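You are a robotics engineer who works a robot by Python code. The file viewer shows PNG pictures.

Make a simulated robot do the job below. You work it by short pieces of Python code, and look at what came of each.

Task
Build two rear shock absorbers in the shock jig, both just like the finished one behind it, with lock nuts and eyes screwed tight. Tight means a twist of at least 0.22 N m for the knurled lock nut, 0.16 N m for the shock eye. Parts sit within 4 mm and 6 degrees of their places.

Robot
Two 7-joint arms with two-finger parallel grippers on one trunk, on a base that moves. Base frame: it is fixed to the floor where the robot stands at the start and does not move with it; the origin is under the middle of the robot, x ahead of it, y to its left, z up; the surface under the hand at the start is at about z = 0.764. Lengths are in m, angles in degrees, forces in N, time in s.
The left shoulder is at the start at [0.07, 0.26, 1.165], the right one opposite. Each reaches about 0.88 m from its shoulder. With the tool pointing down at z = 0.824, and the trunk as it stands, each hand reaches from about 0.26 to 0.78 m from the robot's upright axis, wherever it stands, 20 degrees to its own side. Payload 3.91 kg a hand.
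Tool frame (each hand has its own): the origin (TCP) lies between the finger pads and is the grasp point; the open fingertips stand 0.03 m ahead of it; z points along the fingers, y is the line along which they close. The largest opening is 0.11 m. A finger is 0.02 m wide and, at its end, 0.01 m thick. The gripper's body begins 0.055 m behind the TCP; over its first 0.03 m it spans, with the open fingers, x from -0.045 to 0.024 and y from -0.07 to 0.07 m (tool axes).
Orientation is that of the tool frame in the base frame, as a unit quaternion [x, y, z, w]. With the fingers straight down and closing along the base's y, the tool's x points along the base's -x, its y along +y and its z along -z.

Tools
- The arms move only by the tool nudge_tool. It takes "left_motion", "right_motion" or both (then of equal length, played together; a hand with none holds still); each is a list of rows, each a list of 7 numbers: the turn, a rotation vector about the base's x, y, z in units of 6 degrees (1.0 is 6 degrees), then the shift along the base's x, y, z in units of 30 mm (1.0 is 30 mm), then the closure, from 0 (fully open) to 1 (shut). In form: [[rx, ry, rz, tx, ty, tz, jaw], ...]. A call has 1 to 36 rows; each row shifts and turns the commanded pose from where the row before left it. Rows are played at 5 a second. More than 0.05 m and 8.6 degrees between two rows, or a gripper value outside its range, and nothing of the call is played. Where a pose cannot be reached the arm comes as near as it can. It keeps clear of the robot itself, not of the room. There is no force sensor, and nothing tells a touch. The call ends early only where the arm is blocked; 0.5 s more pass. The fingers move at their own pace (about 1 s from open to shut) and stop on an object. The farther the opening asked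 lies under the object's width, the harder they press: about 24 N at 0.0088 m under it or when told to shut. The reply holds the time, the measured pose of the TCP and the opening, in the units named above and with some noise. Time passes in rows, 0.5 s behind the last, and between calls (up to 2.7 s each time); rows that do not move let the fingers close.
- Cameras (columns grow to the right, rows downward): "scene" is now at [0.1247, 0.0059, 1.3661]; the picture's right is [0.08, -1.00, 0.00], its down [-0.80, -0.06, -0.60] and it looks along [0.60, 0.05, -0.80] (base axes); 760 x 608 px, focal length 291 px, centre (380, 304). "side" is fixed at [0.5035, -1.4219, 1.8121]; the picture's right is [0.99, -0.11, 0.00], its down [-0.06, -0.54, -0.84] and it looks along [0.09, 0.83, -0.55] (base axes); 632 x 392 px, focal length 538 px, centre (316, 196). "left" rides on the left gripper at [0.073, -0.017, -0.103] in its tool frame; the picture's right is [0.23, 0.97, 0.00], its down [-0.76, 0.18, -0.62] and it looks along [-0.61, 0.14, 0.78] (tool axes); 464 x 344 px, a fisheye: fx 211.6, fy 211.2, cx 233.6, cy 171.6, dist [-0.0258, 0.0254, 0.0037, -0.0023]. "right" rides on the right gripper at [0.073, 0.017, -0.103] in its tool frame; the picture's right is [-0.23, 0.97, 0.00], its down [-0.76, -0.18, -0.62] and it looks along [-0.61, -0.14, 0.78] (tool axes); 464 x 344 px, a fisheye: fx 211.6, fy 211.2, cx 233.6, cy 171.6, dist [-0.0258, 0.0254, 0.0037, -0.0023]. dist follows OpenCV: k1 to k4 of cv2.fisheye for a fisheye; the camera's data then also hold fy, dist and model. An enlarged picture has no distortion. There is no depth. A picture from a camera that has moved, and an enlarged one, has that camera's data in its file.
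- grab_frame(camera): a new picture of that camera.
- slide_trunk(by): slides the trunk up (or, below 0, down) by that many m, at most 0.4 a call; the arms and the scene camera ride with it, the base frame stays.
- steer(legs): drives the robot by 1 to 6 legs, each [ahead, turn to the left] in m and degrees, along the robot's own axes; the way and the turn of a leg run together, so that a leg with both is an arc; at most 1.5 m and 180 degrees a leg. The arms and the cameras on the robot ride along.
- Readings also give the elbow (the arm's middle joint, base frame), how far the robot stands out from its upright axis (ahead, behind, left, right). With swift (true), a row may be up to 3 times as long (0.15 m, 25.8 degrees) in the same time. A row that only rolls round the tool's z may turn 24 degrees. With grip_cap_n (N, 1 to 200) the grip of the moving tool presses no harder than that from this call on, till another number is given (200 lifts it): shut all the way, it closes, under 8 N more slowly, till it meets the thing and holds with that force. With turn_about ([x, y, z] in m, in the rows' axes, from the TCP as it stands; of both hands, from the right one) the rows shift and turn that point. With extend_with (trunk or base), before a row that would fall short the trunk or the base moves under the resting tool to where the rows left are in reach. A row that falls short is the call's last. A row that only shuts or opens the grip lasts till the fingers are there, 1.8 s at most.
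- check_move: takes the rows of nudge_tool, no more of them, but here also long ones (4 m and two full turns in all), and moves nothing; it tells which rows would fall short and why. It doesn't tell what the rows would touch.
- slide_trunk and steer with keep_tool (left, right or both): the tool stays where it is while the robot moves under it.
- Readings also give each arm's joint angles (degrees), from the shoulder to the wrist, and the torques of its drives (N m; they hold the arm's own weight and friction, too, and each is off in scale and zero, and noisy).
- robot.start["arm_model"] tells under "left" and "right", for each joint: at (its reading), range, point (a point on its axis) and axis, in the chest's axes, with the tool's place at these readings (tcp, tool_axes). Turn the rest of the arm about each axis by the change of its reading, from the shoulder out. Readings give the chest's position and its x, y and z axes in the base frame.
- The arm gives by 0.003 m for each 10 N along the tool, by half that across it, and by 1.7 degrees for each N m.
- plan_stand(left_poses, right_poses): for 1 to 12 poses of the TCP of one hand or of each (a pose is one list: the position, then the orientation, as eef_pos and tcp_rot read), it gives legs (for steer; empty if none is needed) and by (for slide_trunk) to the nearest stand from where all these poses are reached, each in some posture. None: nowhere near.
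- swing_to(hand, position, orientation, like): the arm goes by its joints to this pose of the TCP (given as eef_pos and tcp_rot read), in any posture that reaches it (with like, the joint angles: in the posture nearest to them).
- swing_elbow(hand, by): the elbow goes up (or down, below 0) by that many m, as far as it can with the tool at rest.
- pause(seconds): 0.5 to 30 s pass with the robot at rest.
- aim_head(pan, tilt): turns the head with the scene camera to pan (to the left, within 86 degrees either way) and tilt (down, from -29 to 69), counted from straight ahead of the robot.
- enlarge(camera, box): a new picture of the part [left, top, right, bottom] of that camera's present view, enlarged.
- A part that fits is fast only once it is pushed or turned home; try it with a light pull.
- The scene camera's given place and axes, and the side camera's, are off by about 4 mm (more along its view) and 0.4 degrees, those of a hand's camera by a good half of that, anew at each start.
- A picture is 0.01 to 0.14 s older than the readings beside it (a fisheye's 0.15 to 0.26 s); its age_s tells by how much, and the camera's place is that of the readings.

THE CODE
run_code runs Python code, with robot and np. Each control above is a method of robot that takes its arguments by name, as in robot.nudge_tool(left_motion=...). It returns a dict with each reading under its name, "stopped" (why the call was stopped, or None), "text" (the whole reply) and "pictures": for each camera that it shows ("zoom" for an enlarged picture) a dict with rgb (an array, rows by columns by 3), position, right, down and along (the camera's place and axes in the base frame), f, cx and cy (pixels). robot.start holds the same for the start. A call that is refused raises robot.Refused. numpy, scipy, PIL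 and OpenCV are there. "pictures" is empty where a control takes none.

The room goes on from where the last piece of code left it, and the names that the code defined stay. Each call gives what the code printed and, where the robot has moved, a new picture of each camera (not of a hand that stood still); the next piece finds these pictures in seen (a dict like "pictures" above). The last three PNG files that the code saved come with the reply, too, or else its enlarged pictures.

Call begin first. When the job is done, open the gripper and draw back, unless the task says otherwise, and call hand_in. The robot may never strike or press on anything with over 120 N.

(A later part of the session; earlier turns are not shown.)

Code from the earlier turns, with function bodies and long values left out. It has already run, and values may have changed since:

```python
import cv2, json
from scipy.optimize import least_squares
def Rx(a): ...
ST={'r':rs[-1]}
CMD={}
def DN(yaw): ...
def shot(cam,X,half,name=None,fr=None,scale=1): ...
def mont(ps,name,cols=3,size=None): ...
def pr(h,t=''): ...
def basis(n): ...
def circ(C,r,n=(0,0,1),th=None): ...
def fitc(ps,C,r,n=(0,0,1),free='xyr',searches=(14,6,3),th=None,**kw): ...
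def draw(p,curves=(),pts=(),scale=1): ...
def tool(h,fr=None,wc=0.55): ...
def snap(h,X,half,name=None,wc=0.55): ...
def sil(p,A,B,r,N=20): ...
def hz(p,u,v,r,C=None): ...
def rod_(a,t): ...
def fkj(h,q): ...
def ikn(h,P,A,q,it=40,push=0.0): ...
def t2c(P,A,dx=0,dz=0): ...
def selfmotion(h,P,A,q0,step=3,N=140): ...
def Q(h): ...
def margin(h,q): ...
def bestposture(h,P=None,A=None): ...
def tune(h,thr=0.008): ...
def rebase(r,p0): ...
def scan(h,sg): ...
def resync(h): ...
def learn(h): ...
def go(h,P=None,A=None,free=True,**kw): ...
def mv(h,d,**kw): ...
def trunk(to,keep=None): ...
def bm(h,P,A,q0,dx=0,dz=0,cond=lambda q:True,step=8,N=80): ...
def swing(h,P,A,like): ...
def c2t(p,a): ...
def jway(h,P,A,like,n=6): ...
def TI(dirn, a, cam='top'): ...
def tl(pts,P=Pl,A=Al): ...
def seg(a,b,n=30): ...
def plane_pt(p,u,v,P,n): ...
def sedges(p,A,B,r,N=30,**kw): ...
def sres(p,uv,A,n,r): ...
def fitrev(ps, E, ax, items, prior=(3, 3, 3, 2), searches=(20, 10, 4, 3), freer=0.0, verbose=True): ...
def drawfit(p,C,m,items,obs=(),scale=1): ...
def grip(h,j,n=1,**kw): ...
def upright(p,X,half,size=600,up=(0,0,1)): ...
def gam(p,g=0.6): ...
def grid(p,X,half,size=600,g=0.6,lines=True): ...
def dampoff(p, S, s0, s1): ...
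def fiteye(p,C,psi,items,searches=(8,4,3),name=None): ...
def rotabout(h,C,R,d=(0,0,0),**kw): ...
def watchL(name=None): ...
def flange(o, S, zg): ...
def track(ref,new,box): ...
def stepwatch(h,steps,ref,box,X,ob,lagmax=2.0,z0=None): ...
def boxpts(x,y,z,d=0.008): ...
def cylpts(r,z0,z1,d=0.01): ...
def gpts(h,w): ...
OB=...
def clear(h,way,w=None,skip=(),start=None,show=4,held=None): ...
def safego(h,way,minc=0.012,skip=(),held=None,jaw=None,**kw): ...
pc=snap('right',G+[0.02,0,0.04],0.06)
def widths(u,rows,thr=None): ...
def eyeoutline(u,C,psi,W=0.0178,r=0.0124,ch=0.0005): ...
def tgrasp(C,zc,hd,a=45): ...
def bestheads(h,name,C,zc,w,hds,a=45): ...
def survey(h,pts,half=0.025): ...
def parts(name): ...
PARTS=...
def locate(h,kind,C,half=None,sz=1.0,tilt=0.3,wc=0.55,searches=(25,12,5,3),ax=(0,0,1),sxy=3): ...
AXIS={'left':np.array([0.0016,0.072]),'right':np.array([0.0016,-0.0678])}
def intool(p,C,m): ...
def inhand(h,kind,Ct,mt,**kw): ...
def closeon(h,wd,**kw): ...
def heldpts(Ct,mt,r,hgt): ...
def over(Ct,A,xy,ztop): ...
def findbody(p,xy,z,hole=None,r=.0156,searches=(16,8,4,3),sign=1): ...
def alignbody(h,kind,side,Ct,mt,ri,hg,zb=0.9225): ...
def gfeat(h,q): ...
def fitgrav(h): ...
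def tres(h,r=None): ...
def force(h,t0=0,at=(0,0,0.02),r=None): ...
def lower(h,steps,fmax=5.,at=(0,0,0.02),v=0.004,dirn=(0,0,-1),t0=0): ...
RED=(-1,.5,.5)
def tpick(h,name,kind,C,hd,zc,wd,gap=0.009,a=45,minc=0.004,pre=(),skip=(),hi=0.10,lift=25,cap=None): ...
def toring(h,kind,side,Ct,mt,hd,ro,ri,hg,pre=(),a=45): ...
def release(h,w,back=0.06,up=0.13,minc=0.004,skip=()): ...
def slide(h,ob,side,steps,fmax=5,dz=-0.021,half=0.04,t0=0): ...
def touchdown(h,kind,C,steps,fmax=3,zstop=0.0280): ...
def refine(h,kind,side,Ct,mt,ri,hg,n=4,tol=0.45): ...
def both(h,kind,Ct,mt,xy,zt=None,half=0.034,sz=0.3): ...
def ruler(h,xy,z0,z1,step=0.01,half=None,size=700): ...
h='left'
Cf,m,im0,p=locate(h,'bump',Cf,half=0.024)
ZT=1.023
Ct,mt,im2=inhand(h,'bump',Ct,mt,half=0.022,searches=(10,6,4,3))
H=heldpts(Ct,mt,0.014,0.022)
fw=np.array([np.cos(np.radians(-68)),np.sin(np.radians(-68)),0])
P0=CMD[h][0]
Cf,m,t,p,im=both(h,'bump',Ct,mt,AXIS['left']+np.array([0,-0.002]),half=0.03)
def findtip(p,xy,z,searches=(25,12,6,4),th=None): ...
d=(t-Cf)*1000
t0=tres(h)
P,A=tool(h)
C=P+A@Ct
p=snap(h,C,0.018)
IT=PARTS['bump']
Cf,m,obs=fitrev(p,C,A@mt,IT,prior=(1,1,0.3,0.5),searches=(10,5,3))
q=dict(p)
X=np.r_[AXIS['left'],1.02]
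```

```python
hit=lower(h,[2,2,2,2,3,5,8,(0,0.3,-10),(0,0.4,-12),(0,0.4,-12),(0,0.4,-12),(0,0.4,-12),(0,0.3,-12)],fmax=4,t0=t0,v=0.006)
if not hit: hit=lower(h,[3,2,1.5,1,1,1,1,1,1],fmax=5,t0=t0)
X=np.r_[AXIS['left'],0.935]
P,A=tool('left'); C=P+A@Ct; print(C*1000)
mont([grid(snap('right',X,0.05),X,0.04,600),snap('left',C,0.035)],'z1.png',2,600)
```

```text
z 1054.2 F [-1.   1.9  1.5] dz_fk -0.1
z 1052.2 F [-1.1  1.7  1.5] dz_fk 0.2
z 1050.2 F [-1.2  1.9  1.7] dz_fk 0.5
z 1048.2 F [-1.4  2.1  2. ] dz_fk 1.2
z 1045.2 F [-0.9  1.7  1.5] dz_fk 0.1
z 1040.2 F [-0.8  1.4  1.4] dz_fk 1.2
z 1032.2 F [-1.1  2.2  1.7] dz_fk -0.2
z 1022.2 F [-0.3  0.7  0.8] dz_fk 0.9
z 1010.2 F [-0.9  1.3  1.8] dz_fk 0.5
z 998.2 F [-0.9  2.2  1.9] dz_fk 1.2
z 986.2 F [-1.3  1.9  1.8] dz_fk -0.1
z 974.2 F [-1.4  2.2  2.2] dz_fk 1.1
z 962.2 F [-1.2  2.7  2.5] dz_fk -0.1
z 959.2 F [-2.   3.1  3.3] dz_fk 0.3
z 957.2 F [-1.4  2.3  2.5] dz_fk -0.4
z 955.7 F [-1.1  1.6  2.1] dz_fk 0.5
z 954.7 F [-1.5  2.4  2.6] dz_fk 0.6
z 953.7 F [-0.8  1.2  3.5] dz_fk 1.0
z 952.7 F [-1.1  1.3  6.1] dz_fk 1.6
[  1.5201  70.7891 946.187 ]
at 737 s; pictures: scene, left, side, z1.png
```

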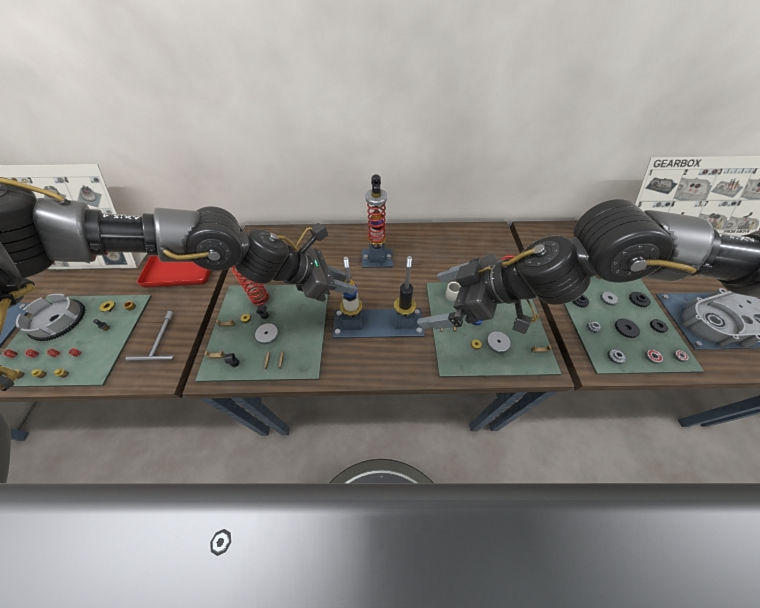

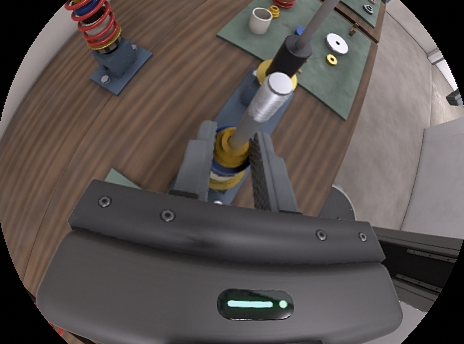

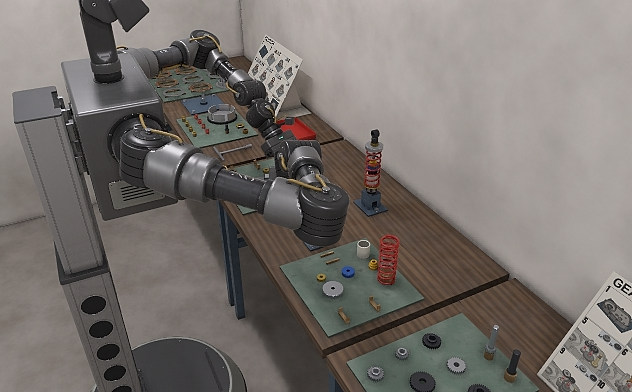

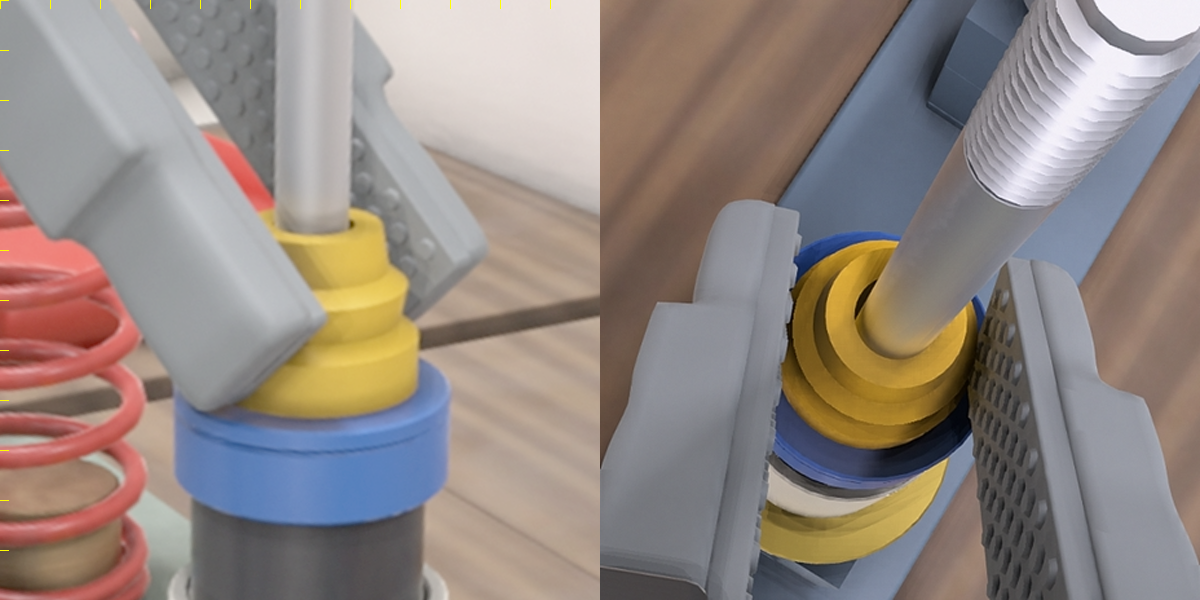

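```python
mv(h,(0,0,1),quiet=True)
release('left',0.05,up=0.04)
OB['bumpL']=(0.0016,0.072,0.014,0.946)
print(ST['r']['chest position'] if 'chest position' in ST['r'] else [k for k in ST['r']])
for yaw in (-90,-60,-30,0,30):
    for dz in (0,0.1):
        print(yaw,dz,[bm('left',np.array(P),DN(yaw),Q('left'),dz=dz) for P in ((0.089,0.3475,0.897),(0.0016,0.072,1.175),(0.0016,0.072,0.98))])
```

```text
left width 0.0434
left width 0.0504
clear: finger-blueL 5, finger-bodyL 9, finger-rodL 19
left cmd [ -20.3  123.6 1086.1] read-cmd [0.1 0.3 0.2] fk-cmd [-0.4  0.8 -0.3] deg [-0.05 -0.12  0.07] w 0.0504 q [103.0, 45.2, -109.4, 118.4, -32.1, -1.3, -84.2]
[0.1056, -0.1992, 1.2717]
-90 0 ['m16 [93, -7, 130, 61, 56, 20, -59]', 'm23 [128, 4, -124, 87, -61, 39, -97]', 'm22 [103, 5, -120, 87, -62, 15, -97]']
-90 0.1 ['m28 [44, 12, 9, 43, -54, -87, 131]', 'm23 [117, 4, -124, 90, -58, 27, -94]', 'm15 [95, 1, -132, 80, -49, 12, -97]']
-60 0 ['m16 [93, -7, 129, 61, 56, 20, -28]', 'm22 [129, 3, -125, 87, -60, 40, -66]', 'm22 [106, 4, -125, 87, -57, 17, -65]']
-60 0.1 ['m25 [44, 2, 3, 46, 48, -89, 69]', 'm23 [116, 5, -122, 90, -61, 26, -65]', 'm18 [94, 2, -129, 80, -53, 10, -69]']
-30 0 ['m16 [92, -7, 128, 61, 57, 19, 2]', 'm22 [128, 4, -123, 87, -62, 39, -37]', 'm24 [104, 5, -123, 87, -59, 16, -36]']
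-30 0.1 ['m25 [44, 3, 3, 46, 47, -90, 100]', 'm23 [117, 5, -124, 90, -59, 27, -34]', 'm21 [93, 2, -126, 79, -55, 9, -41]']
0 0 ['m17 [93, 26, -130, 61, -56, 20, -48]', 'm22 [129, 3, -125, 87, -59, 40, -6]', 'm22 [106, 4, -125, 87, -57, 17, -5]']
0 0.1 ['m28 [45, 13, 7, 41, -56, -86, -137]', 'm24 [116, 5, -122, 90, -60, 26, -5]', 'm24 [91, 3, -123, 78, -58, 8, -12]']
30 0 ['m20 [92, 26, -127, 60, -59, 18, -20]', 'm22 [128, 4, -123, 87, -62, 39, 23]', 'm24 [104, 5, -122, 87, -60, 16, 23]']
30 0.1 ['m27 [44, 12, 9, 43, -53, -88, -111]', 'm22 [117, 4, -125, 90, -58, 27, 26]', 'm23 [90, 4, -120, 78, -61, 6, 16]']
at 741 s; pictures: scene, left, side
```

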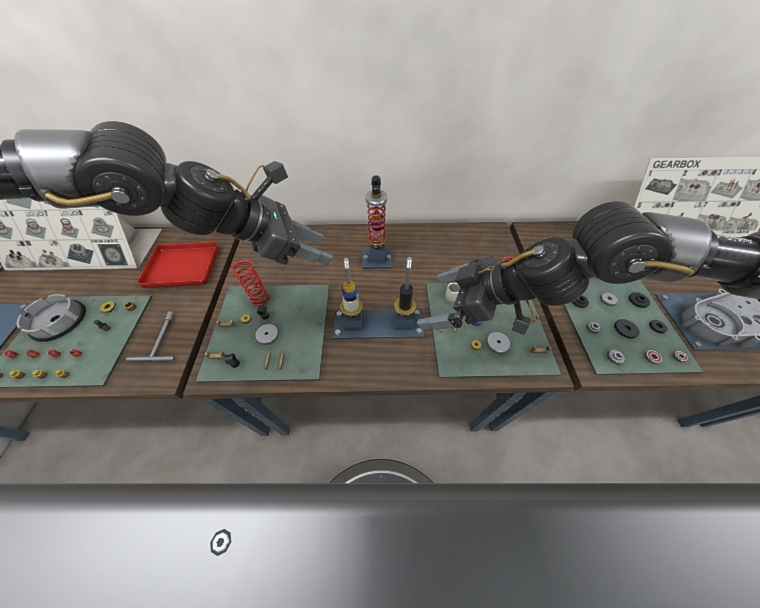

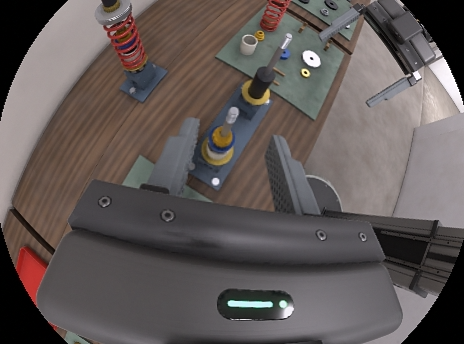

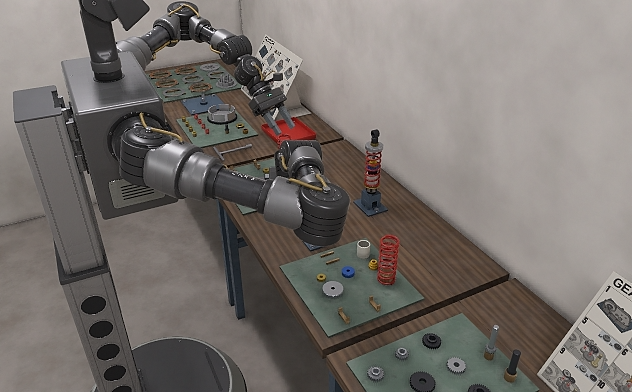

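```python
way=[((0.02,0.25,1.10),TI(-50,22)),((0.089,0.3475,1.03),DN(-40)),((0.089,0.3475,0.975),DN(-40))]
safego(h,way,jaw=1-0.075/0.11)
S=np.array([0.089,0.3475,0.909])
ps1=snap(h,S,0.04); ps2=snap(h,S-[0,0,0.06],0.085)
mont([draw(ps1,[circ(S,.026),circ(S,.0205)]),draw(ps2,[circ(S,.026),circ(S*[1,1,0]+[0,0,0.771],.026)]),grid(shot('scene',S-[0,0,0.06],0.1),S-[0,0,0.06],0.09,600)],'z1.png',3,600)
```

```text
clear: finger-springL 33, finger-rodL 60, body-springL 116
left cmd [ 89.  347.5 975. ] read-cmd [ 2.4 -0.5  0.1] fk-cmd [ 2.7 -0.2  0.8] deg [-0.24  0.27 -0.11] w 0.075 q [100.9, 28.1, -126.2, 65.6, -64.9, 21.5, -90.0]
at 744 s; pictures: scene, left, side, z1.png
```

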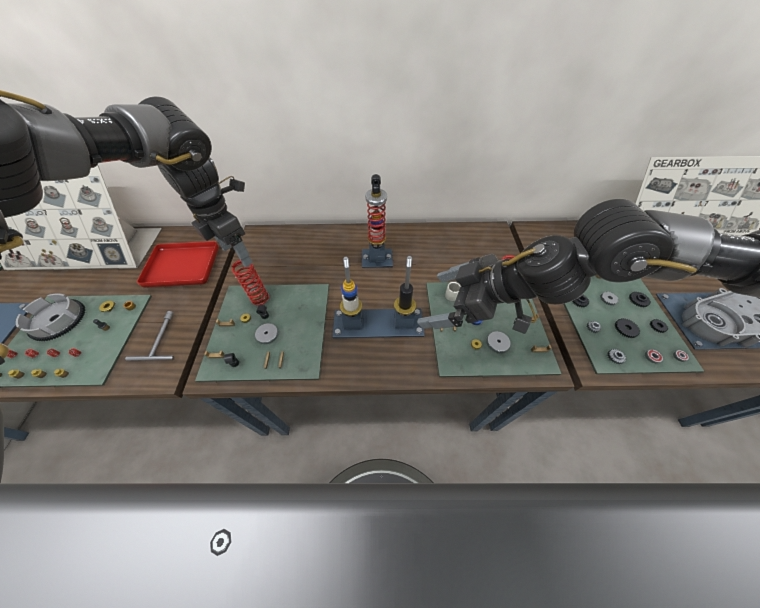

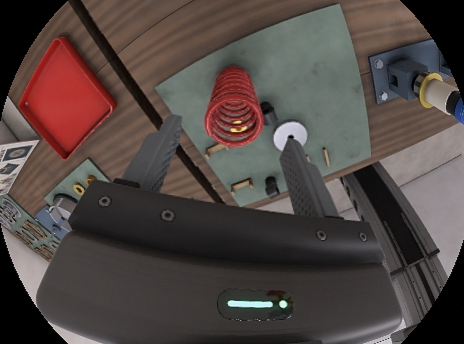

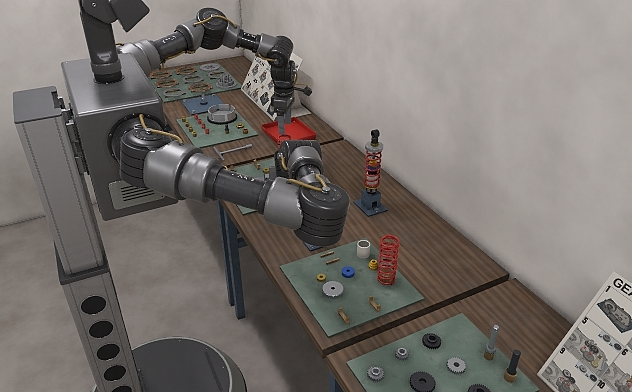

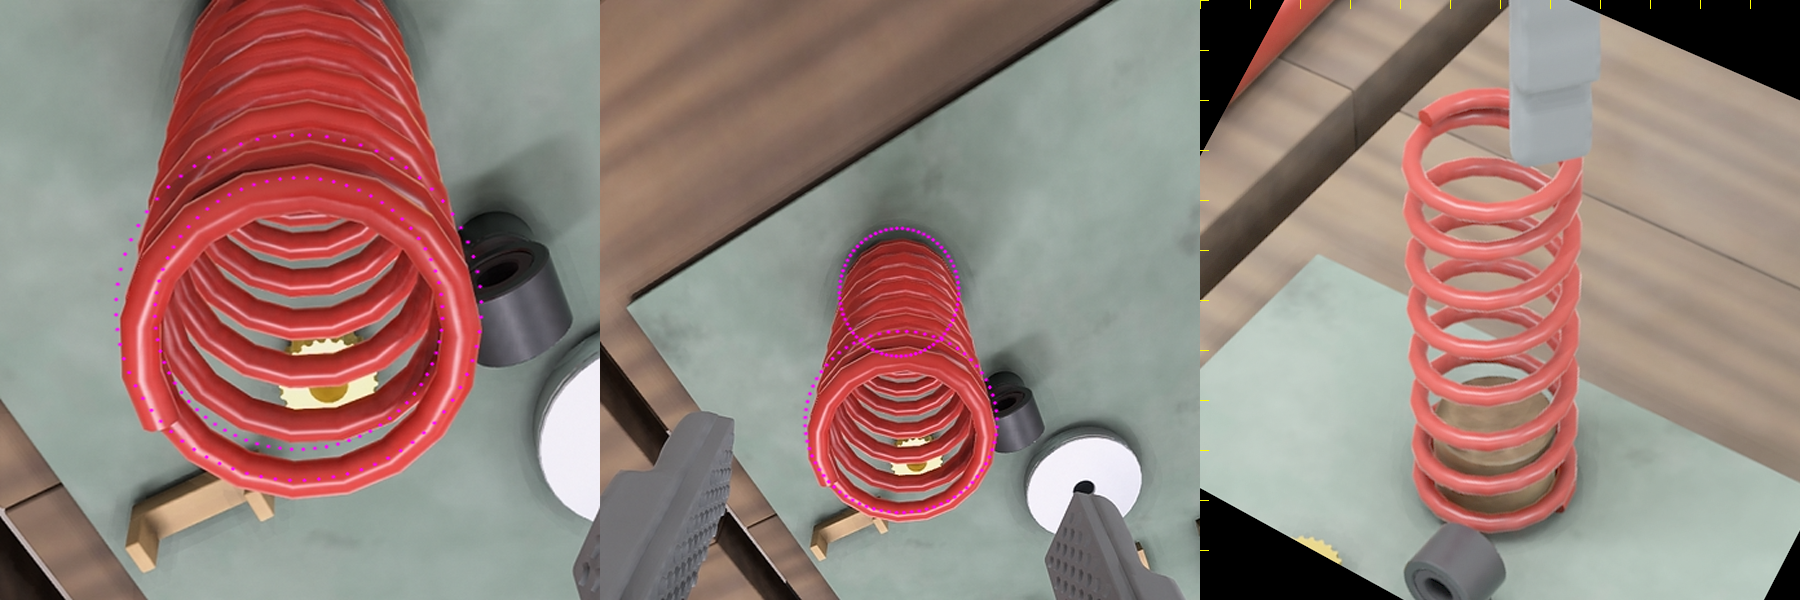

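```python
print(RED)
def rays(p,uv):
    uv=np.array(uv,float).reshape(-1,2); fy=p.get('fy',p['f']) or p['f']
    d=np.outer((uv[:,0]-p['cx'])/p['f'],p['right'])+np.outer((uv[:,1]-p['cy'])/p['f'],p['down'])+np.array(p['along']); return d/np.linalg.norm(d,axis=1)[:,None]
def springpts(p,C,m,s0,s1,r=0.0257,tol=0.007):
    # red outline points near the two silhouettes, between heights s0..s1 along the axis; the outermost per 20 mm
    im=p['rgb'].astype(float); red=(im[...,0]>1.45*im[...,1]+8)&(im[...,0]>1.4*im[...,2]+8)&(abs(im[...,1]-im[...,2])<0.3*im[...,1]+10)
    red=cv2.morphologyEx(red.astype(np.uint8),cv2.MORPH_OPEN,np.ones((3,3),np.uint8))
    v,u=np.nonzero(red); uv=np.c_[u+0.5,v+0.5]; D=rays(p,uv); c=np.array(p['position']); n=np.cross(D,m); nn=np.linalg.norm(n,axis=1); n/=nn[:,None]
    dist=(c-C)@n.T; s=(np.cross(D,n)@(c-C))/(np.cross(D,n)@m); out=[]
    for sg in (1,-1):
        for a in np.arange(s0,s1-0.005,0.021):
            k=np.nonzero((s>a)&(s<min(a+0.021,s1))&(abs(sg*dist-r)<tol))[0]
            if len(k)>10: out.append(uv[k[np.argmax(sg*dist[k])]])
    return np.array(out)
def fitspring(ps,C,m=(0,0,1),rng=(-0.14,0),r=0.0257,tilt=2.,sxy=6,sr=0.3):
    a,b,n=basis(m); x=np.zeros(5); C=np.array(C,float); rngs=rng if isinstance(rng,list) else [rng]*len(ps)
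    def un(x): 
        mm=n+np.radians(x[2])*a+np.radians(x[3])*b; return C+(x[0]*a+x[1]*b)/1000,mm/np.linalg.norm(mm),r+x[4]/1000
    for tol in (0.009,0.004,0.002):
        c,mm,rr=un(x); E=[springpts(p,c,mm,*g,r=rr,tol=tol) for p,g in zip(ps,rngs)]
        def f(x):
            c,mm,rr=un(x); o=[]
            for p,e in zip(ps,E):
                if not len(e): continue
                N=np.cross(rays(p,e),mm); N/=np.linalg.norm(N,axis=1)[:,None]; q=(abs(N@(np.array(p['position'])-c))-rr)*1000/0.25; o.append(np.sign(q)*np.sqrt(np.log1p(q*q)))
            return np.r_[np.concatenate(o),x/[sxy,sxy,tilt,tilt,sr]]
        R=least_squares(f,x); x=R.x
    c,mm,rr=un(x); print('spring top',(c*1000).round(2),'tilt',np.degrees(mm[:2]).round(2),'r',round(rr*1000,2),'n',len(R.fun)-5,'med',np.median(abs(R.fun[:-5])).round(2))
    return c,mm,[draw(p,[s[0] for s in sil(p,c+mm*g[0],c+mm*g[1],rr,30)]+[circ(c,rr,mm),circ(c-0.138*mm,rr,mm)],[e]) for p,e,g in zip(ps,E,rngs)]
go(h,(0.089,0.3475,0.975),DN(30))
ps3=snap(h,S-[0,0,0.06],0.075)
c,mm,ims=fitspring([ps2,ps3],S,tilt=0.5,sr=1)
mont(ims,'z1.png',2,800)
```

```text
(-1, 0.5, 0.5)
left cmd [ 89.  347.5 975. ] read-cmd [1.  0.  0.4] fk-cmd [1.3 0.9 1.5] deg [-0.25  0.21 -0.07] w 0.075 q [96.2, 29.6, -114.8, 62.2, -73.1, 15.0, -25.5]
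spring top [ 85.71 348.75 909.  ] tilt [-0.06 -0.07] r 25.77 n 28 med 0.18
at 748 s; pictures: scene, left, side, z1.png
```

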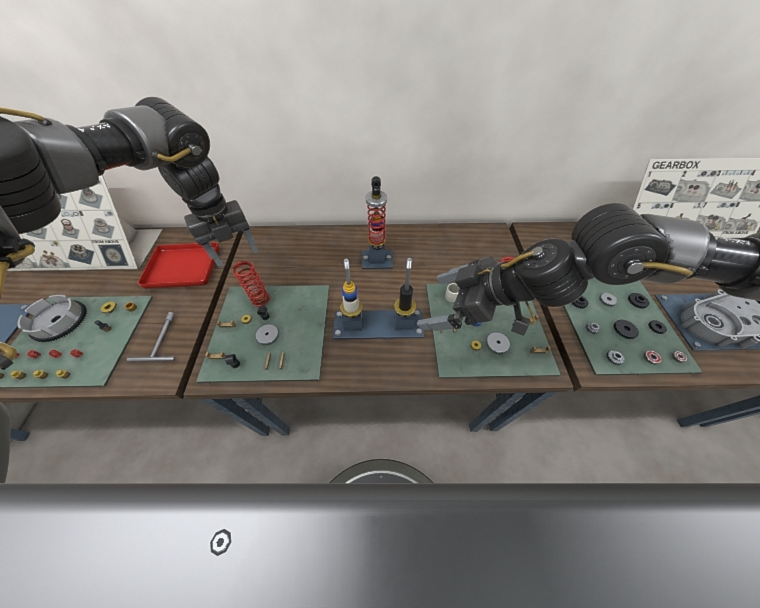

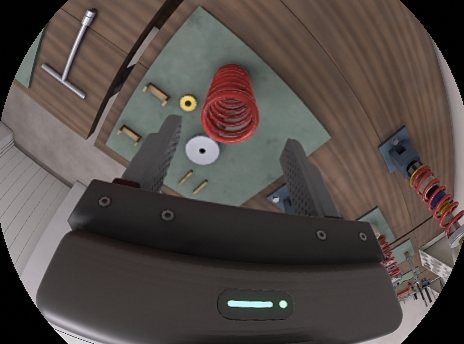

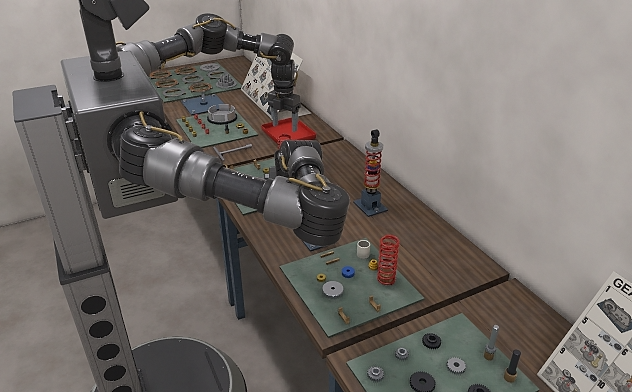

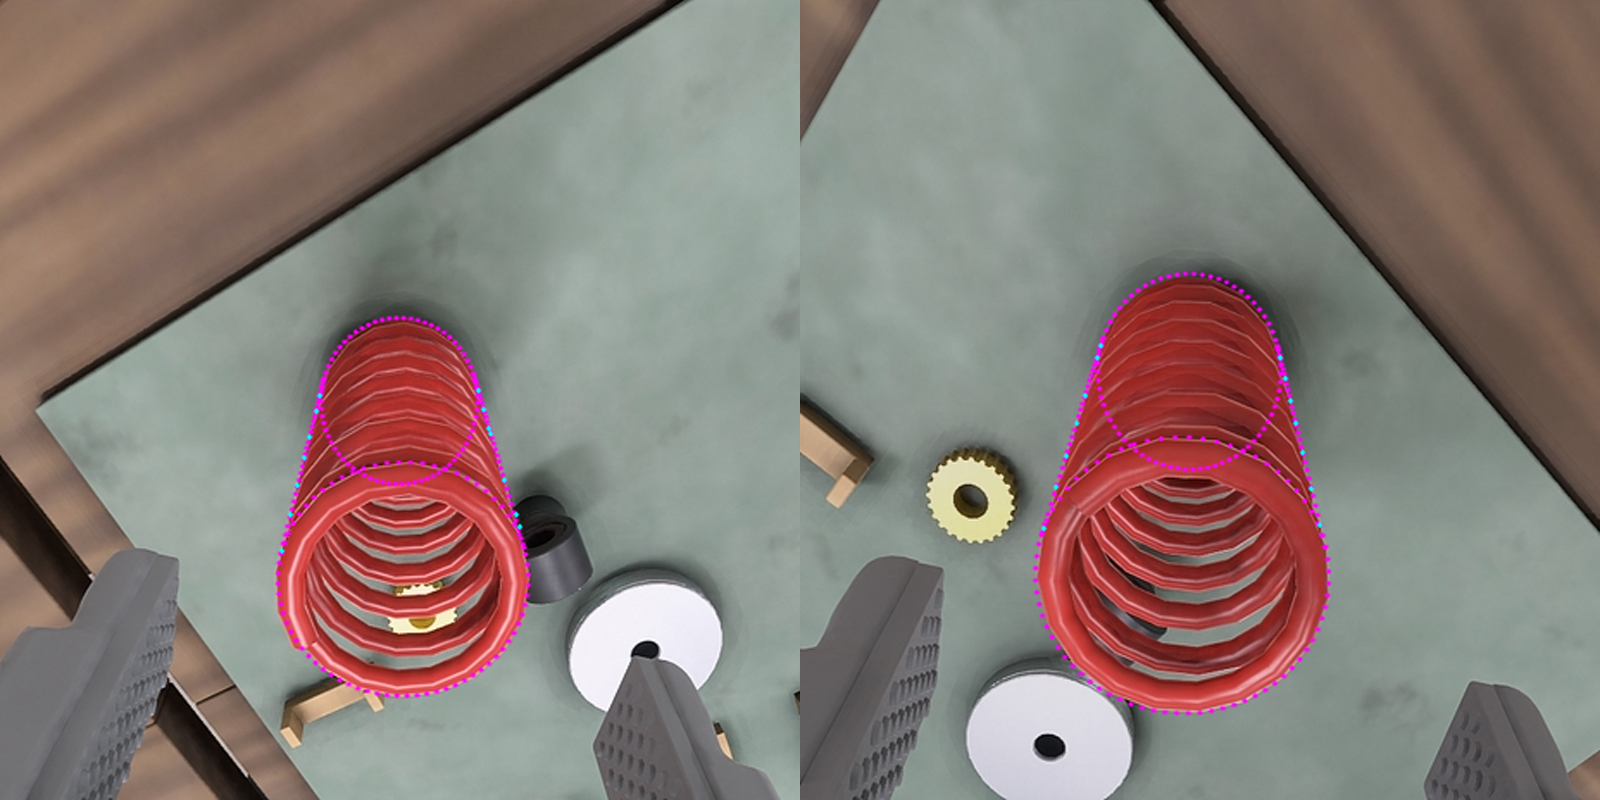

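```python
OB['springL']=(c[0],c[1],0.0258,0.913)
A=DN(-20)
go(h,(c[0]-0.001,c[1],0.96),A,jaw=1-0.066/0.11)
safego(h,[((c[0]-0.001,c[1],0.897),A)],minc=0.004,v=0.015)
p=snap(h,c-[0,0,0.045],0.07)
c2,m2,ims=fitspring([p],c,tilt=0.2,sr=0.02,r=0.02577,rng=(-0.14,-0.05))
print('in tool',intool(p,c2,m2)[0]*1000, force(h))
mont(ims,'z1.png',2,800)
```

```text
left cmd [ 84.7 348.8 960. ] read-cmd [ 2.  -0.2  0.4] fk-cmd [1.1 0.  0.5] deg [ 0.11 -0.04 -0.08] w 0.0663 q [98.3, 29.0, -124.0, 66.1, -65.0, 18.3, -70.1]
clear: finger-springL 7, body-springL 39, finger-eye1 55
left cmd [ 84.7 348.8 897. ] read-cmd [ 0.5 -1.5  0. ] fk-cmd [0.5 0.7 0.2] deg [ 0.15  0.07 -0.08] w 0.0663 q [91.1, 27.4, -124.5, 61.0, -60.0, 16.6, -71.2]
spring top [ 85.76 348.51 909.  ] tilt [-0.06 -0.07] r 25.77 n 10 med 0.23
in tool [  0.5823  -0.7727 -11.9989] [-0.3896 -0.0062  2.5766]
at 752 s; pictures: scene, left, side, z1.png
```

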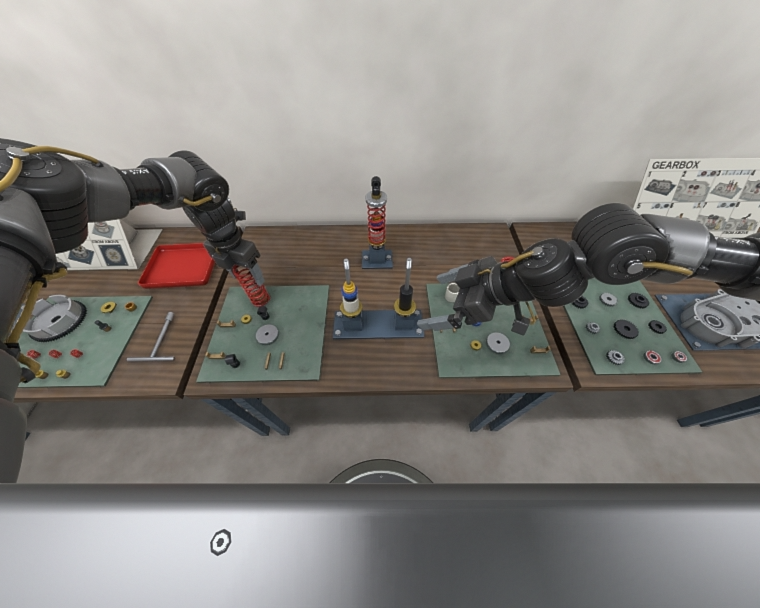

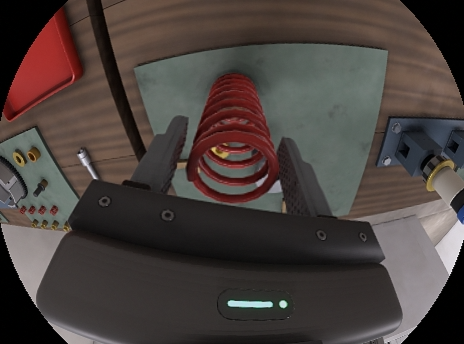

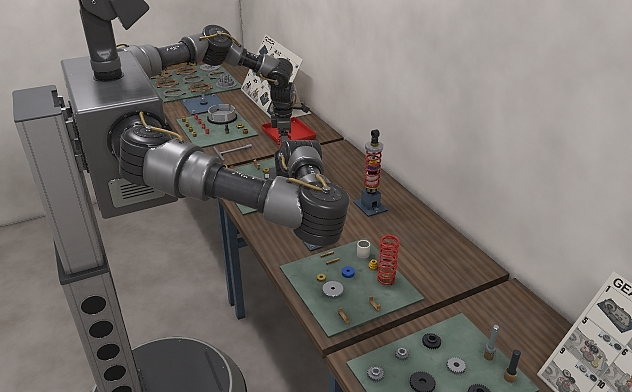

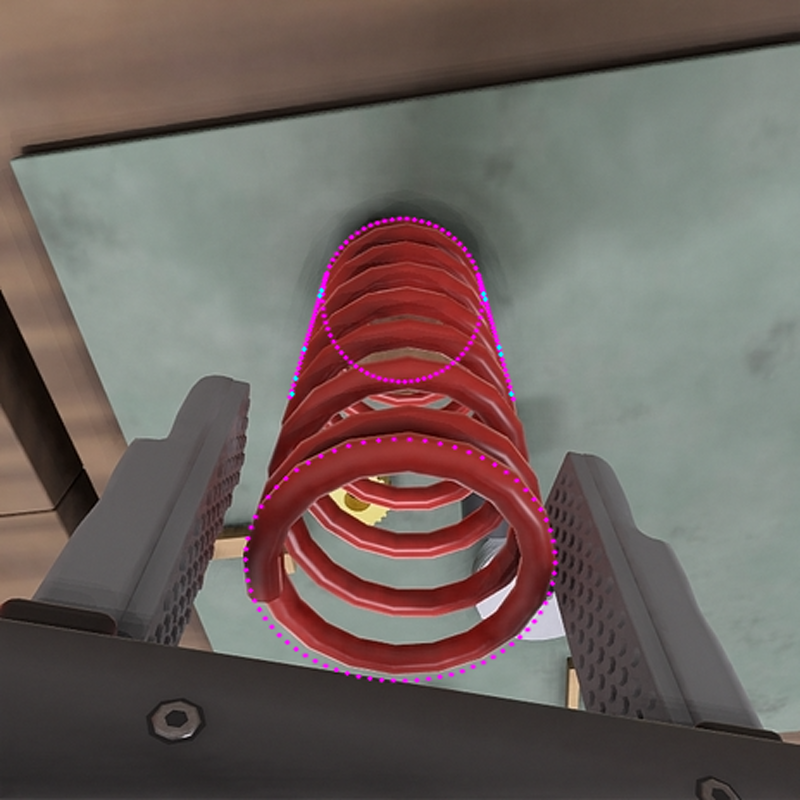

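```python
ct=intool(p,c2,m2)[0]; d=A@np.r_[ct[:2],0]*1000; mv(h,d,quiet=True)
closeon(h,0.0515); t0=tres(h)
for s in (4,8,10,12):
    mv(h,(0,0,s),v=0.006,quiet=True); print(force(h,t0).round(1))
P,A=tool(h); p=snap(h,P-[0,0,0.033],0.07)
c3,m3,ims=fitspring([p],P+[0,0,0.012],tilt=2,sxy=1,sr=0.02,r=0.02577,rng=(-0.14,-0.05))
Xs=P-[0,0,0.05]
mont(ims+[grid(snap('right',Xs,0.11),Xs,0.1,800)],'z1.png',2,800)
```

```text
left width 0.0562
left width 0.0513
[ 0.3  0.2 -2.6]
[ 0.2  0.3 -2. ]
[ 0.5  0.4 -2.4]
[ 0.3  0.4 -2.1]
spring top [ 86.05 349.41 942.82] tilt [ 0.11 -0.02] r 25.77 n 10 med 0.09
at 758 s; pictures: scene, left, side, z1.png
```

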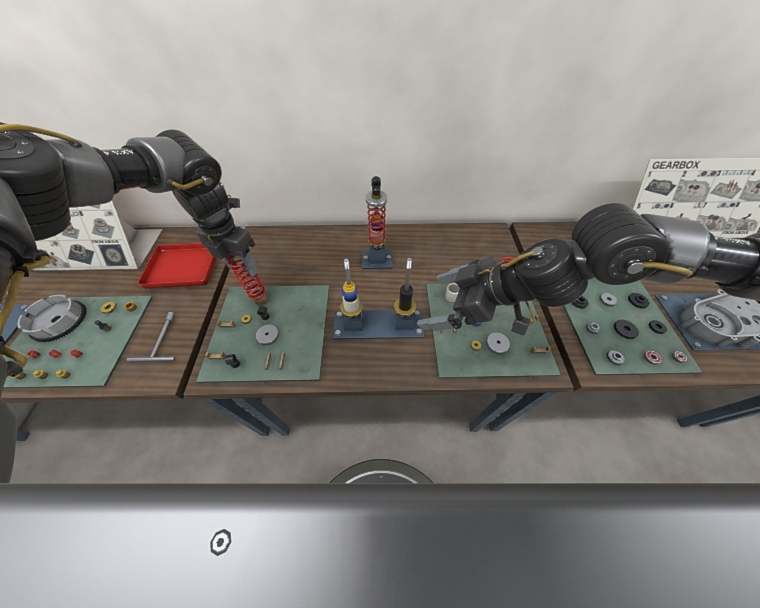

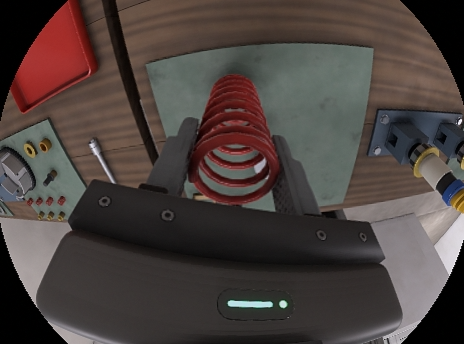

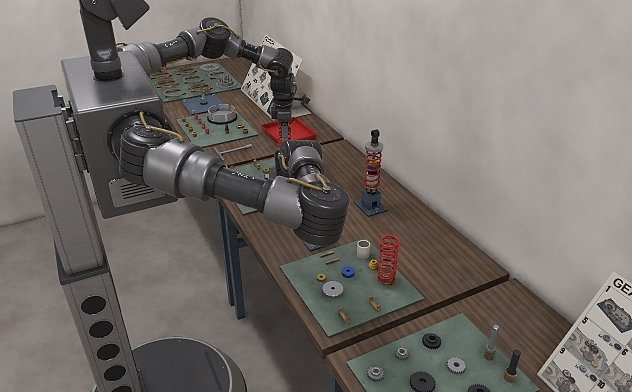

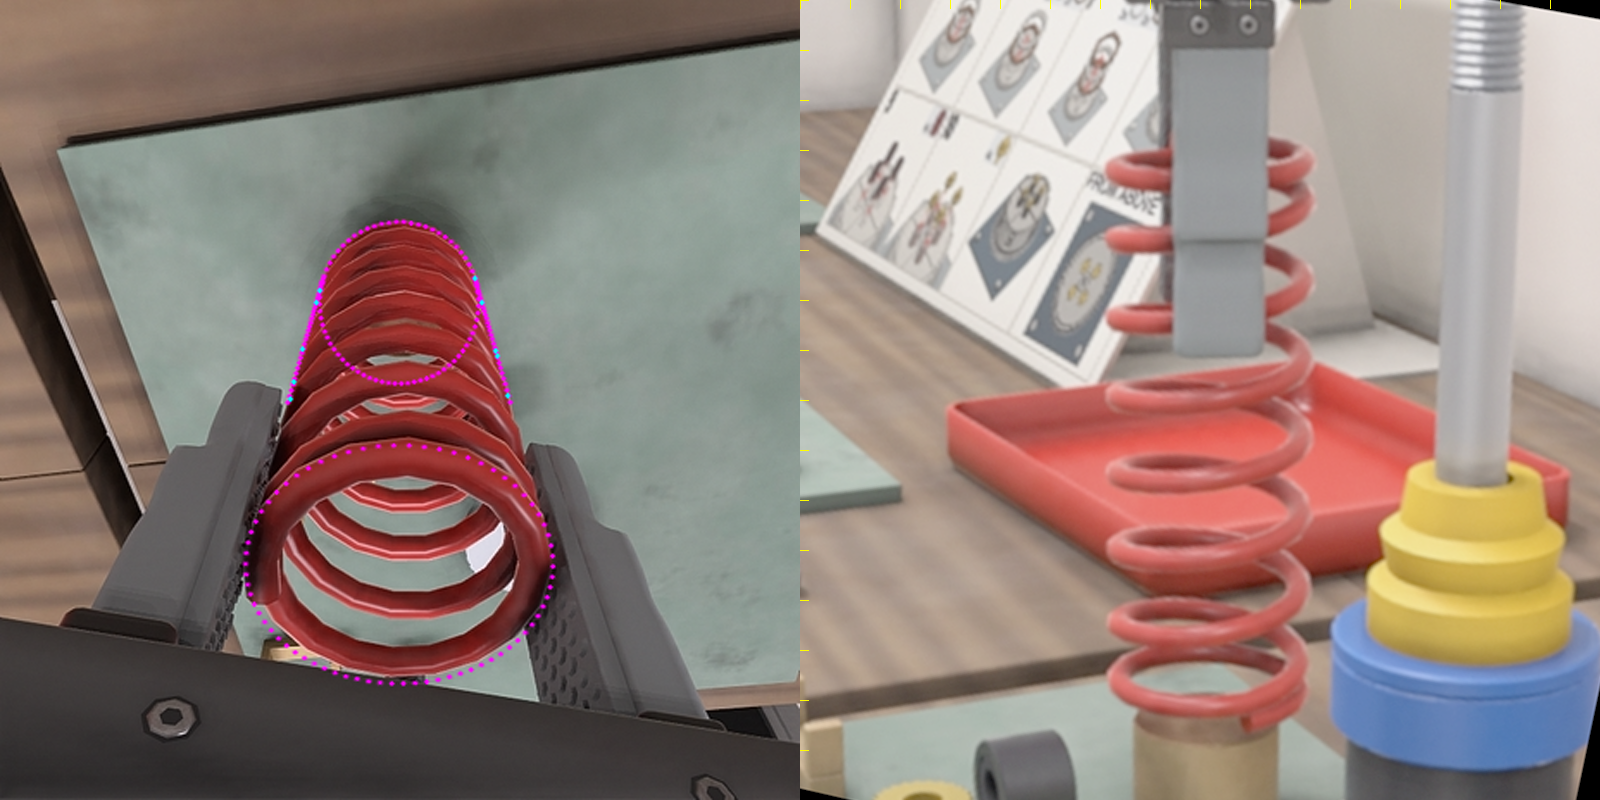

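```python
OB.pop('springL'); OB['pegL']=(0.0857,0.3487,0.02,0.80)
Ct,mt=intool(p,c3,m3); print(Ct*1000,mt)
H=heldpts(Ct+0.003*mt,mt,0.0258,0.144); A=DN(-20)
P0=CMD[h][0]
safego(h,[((P0[0]-0.01,P0[1]-0.01,1.05),None),((0.03,0.2,1.17),A),((0.0012,0.0705,1.175),A)],held=H,minc=0.012)
X=np.r_[AXIS['left'],1.03]
im0=grid(shot('scene',X,0.08),X,0.07,600)
t0=tres(h); lower(h,[30,30,20],v=0.012,t0=t0)
X=np.r_[AXIS['left'],0.95]
pr=snap('right',X,0.06); pl=snap('left',X,0.05); pc=shot('scene',X,0.06)
mont([im0,grid(pr,X,0.05,600),pl,grid(pc,X,0.05,600)],'z1.png',2,600)
```

```text
[ -0.5403   0.1585 -11.9988] [-0.0004 -0.0003 -1.    ]
clear: held-pegL 5, held-rodL 19, held-eye1 20
NOT MOVED every row is in reach
Traceback (most recent call last):
  File "code129", line 6, in <module>
    safego(h,[((P0[0]-0.01,P0[1]-0.01,1.05),None),((0.03,0.2,1.17),A),((0.0012,0.0705,1.175),A)],held=H,minc=0.012)
    ~~~~~~^^^^^^^^^^^^^^^^^^^^^^^^^^^^^^^^^^^^^^^^^^^^^^^^^^^^^^^^^^^^^^^^^^^^^^^^^^^^^^^^^^^^^^^^^^^^^^^^^^^^^^^^^
  File "code55", line 10, in safego
    if 'every' not in t or c<minc: print('NOT MOVED',t); raise Short()
                                                         ^^^^^^^^^^^^^
Short
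at 758 s; pictures: scene, side
```

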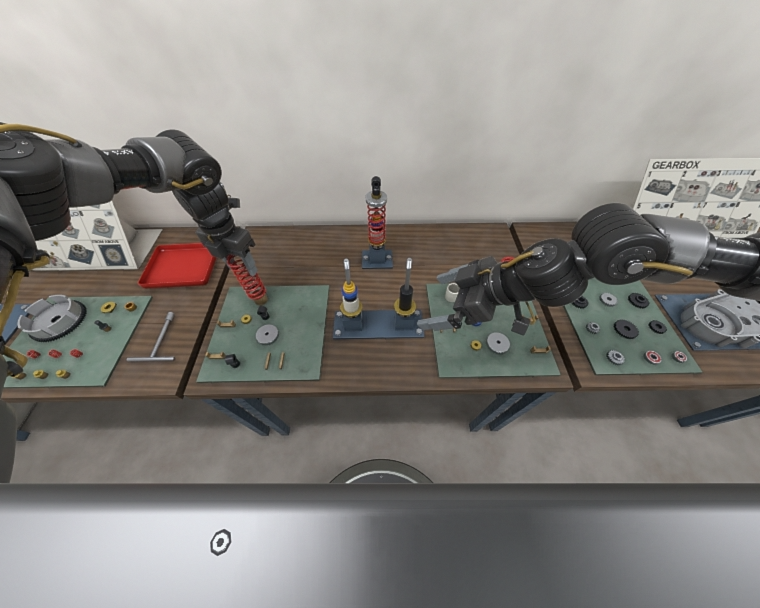

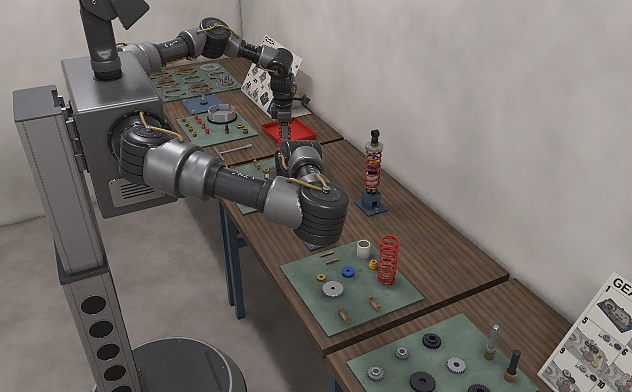

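```python
mv(h,(0,0,30),v=0.01,quiet=True)
safego(h,[((P0[0]-0.01,P0[1]-0.01,1.05),None),((0.03,0.2,1.17),A),((0.0012,0.0705,1.175),A)],held=H,minc=0.012)
X=np.r_[AXIS['left'],1.03]
im0=grid(shot('scene',X,0.08),X,0.07,600)
t0=tres(h); lower(h,[30,30,20],v=0.012,t0=t0)
X=np.r_[AXIS['left'],0.95]
pr=snap('right',X,0.06); pl=snap('left',X,0.05); pc=shot('scene',X,0.06)
mont([im0,grid(pr,X,0.05,600),pl,grid(pc,X,0.05,600)],'z1.png',2,600)
```

```text
clear: held-rodL 19, held-eye1 26, held-pegL 32
left cmd [   1.2   70.5 1175. ] read-cmd [ 3.6  1.7 -0.5] fk-cmd [ 4.   2.5 -1.5] deg [-0.03  0.25  0.15] w 0.0513 q [124.3, 5.0, -116.4, 84.3, -70.9, 36.3, -31.7]
z 1145.0 F [ 0.  -0.2  0.4] dz_fk -0.2
z 1115.0 F [0.3 0.  0.5] dz_fk 0.7
z 1095.0 F [-0.2  0.1 -0.5] dz_fk 0.6
at 767 s; pictures: scene, left, side, z1.png
```

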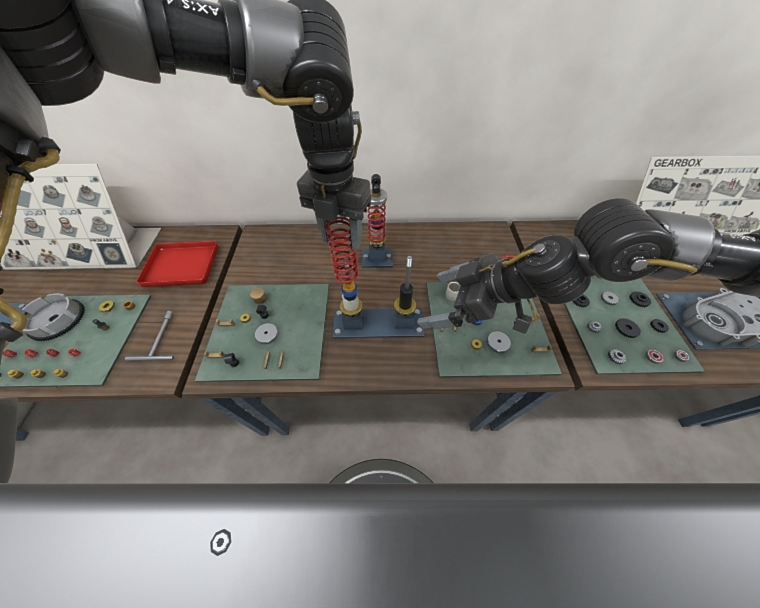

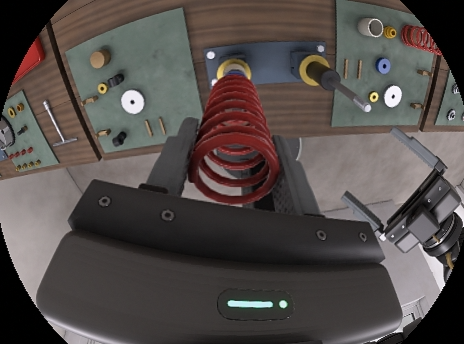

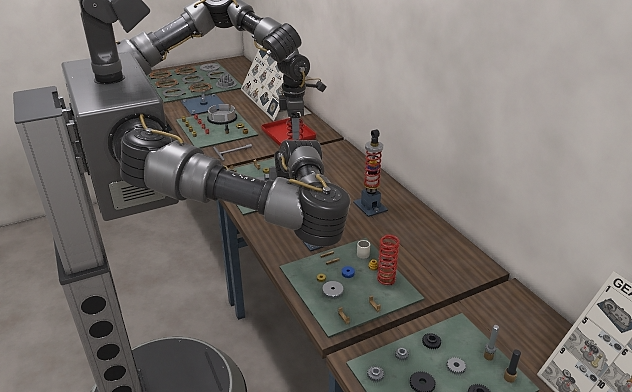

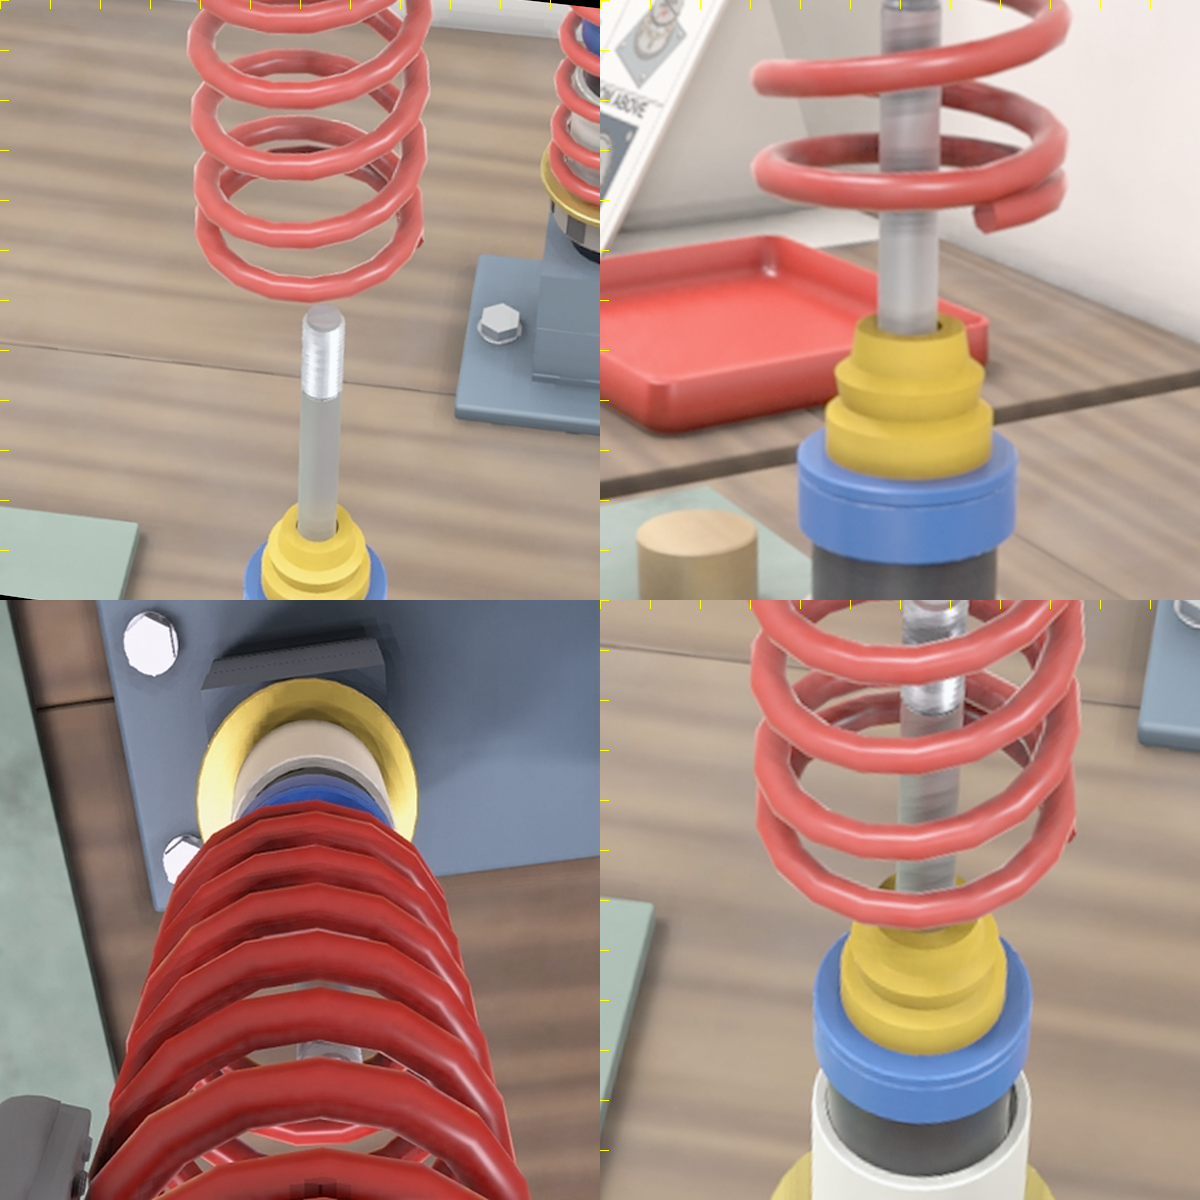

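```python
mv(h,(-1.0,-2.2,0),quiet=True)
lower(h,[20,12],v=0.008,t0=t0)
def twoview(h_ob,X,half,size=700,name='z1.png'):
    ps=[snap(h_ob,X,half*1.2),shot('scene',X,half*1.2)]; G=[grid(p,X,half,size) for p in ps]
    for p in ps:
        v=X-np.array(p['position']); rt=np.cross(v,[0,0,1.]); print('right dir',(rt/np.linalg.norm(rt)).round(3),'elev',np.degrees(np.arctan2(-v[2],np.hypot(*v[:2]))).round(1),end='; ')
    print('px/mm',size/2/half/1000); mont(G,name,2,size); return ps
ps=twoview('right',np.r_[AXIS['left'],0.93],0.04,800)
```

```text
z 1075.0 F [-0.2  0.1 -0.2] dz_fk -0.2
z 1063.0 F [ 0.  -0.  -0.6] dz_fk -0.3
right dir [ 0.866 -0.5    0.   ] elev 18.6; right dir [ 0.163 -0.987  0.   ] elev 51.1; px/mm 10.0
at 769 s; pictures: scene, left, side, z1.png
```

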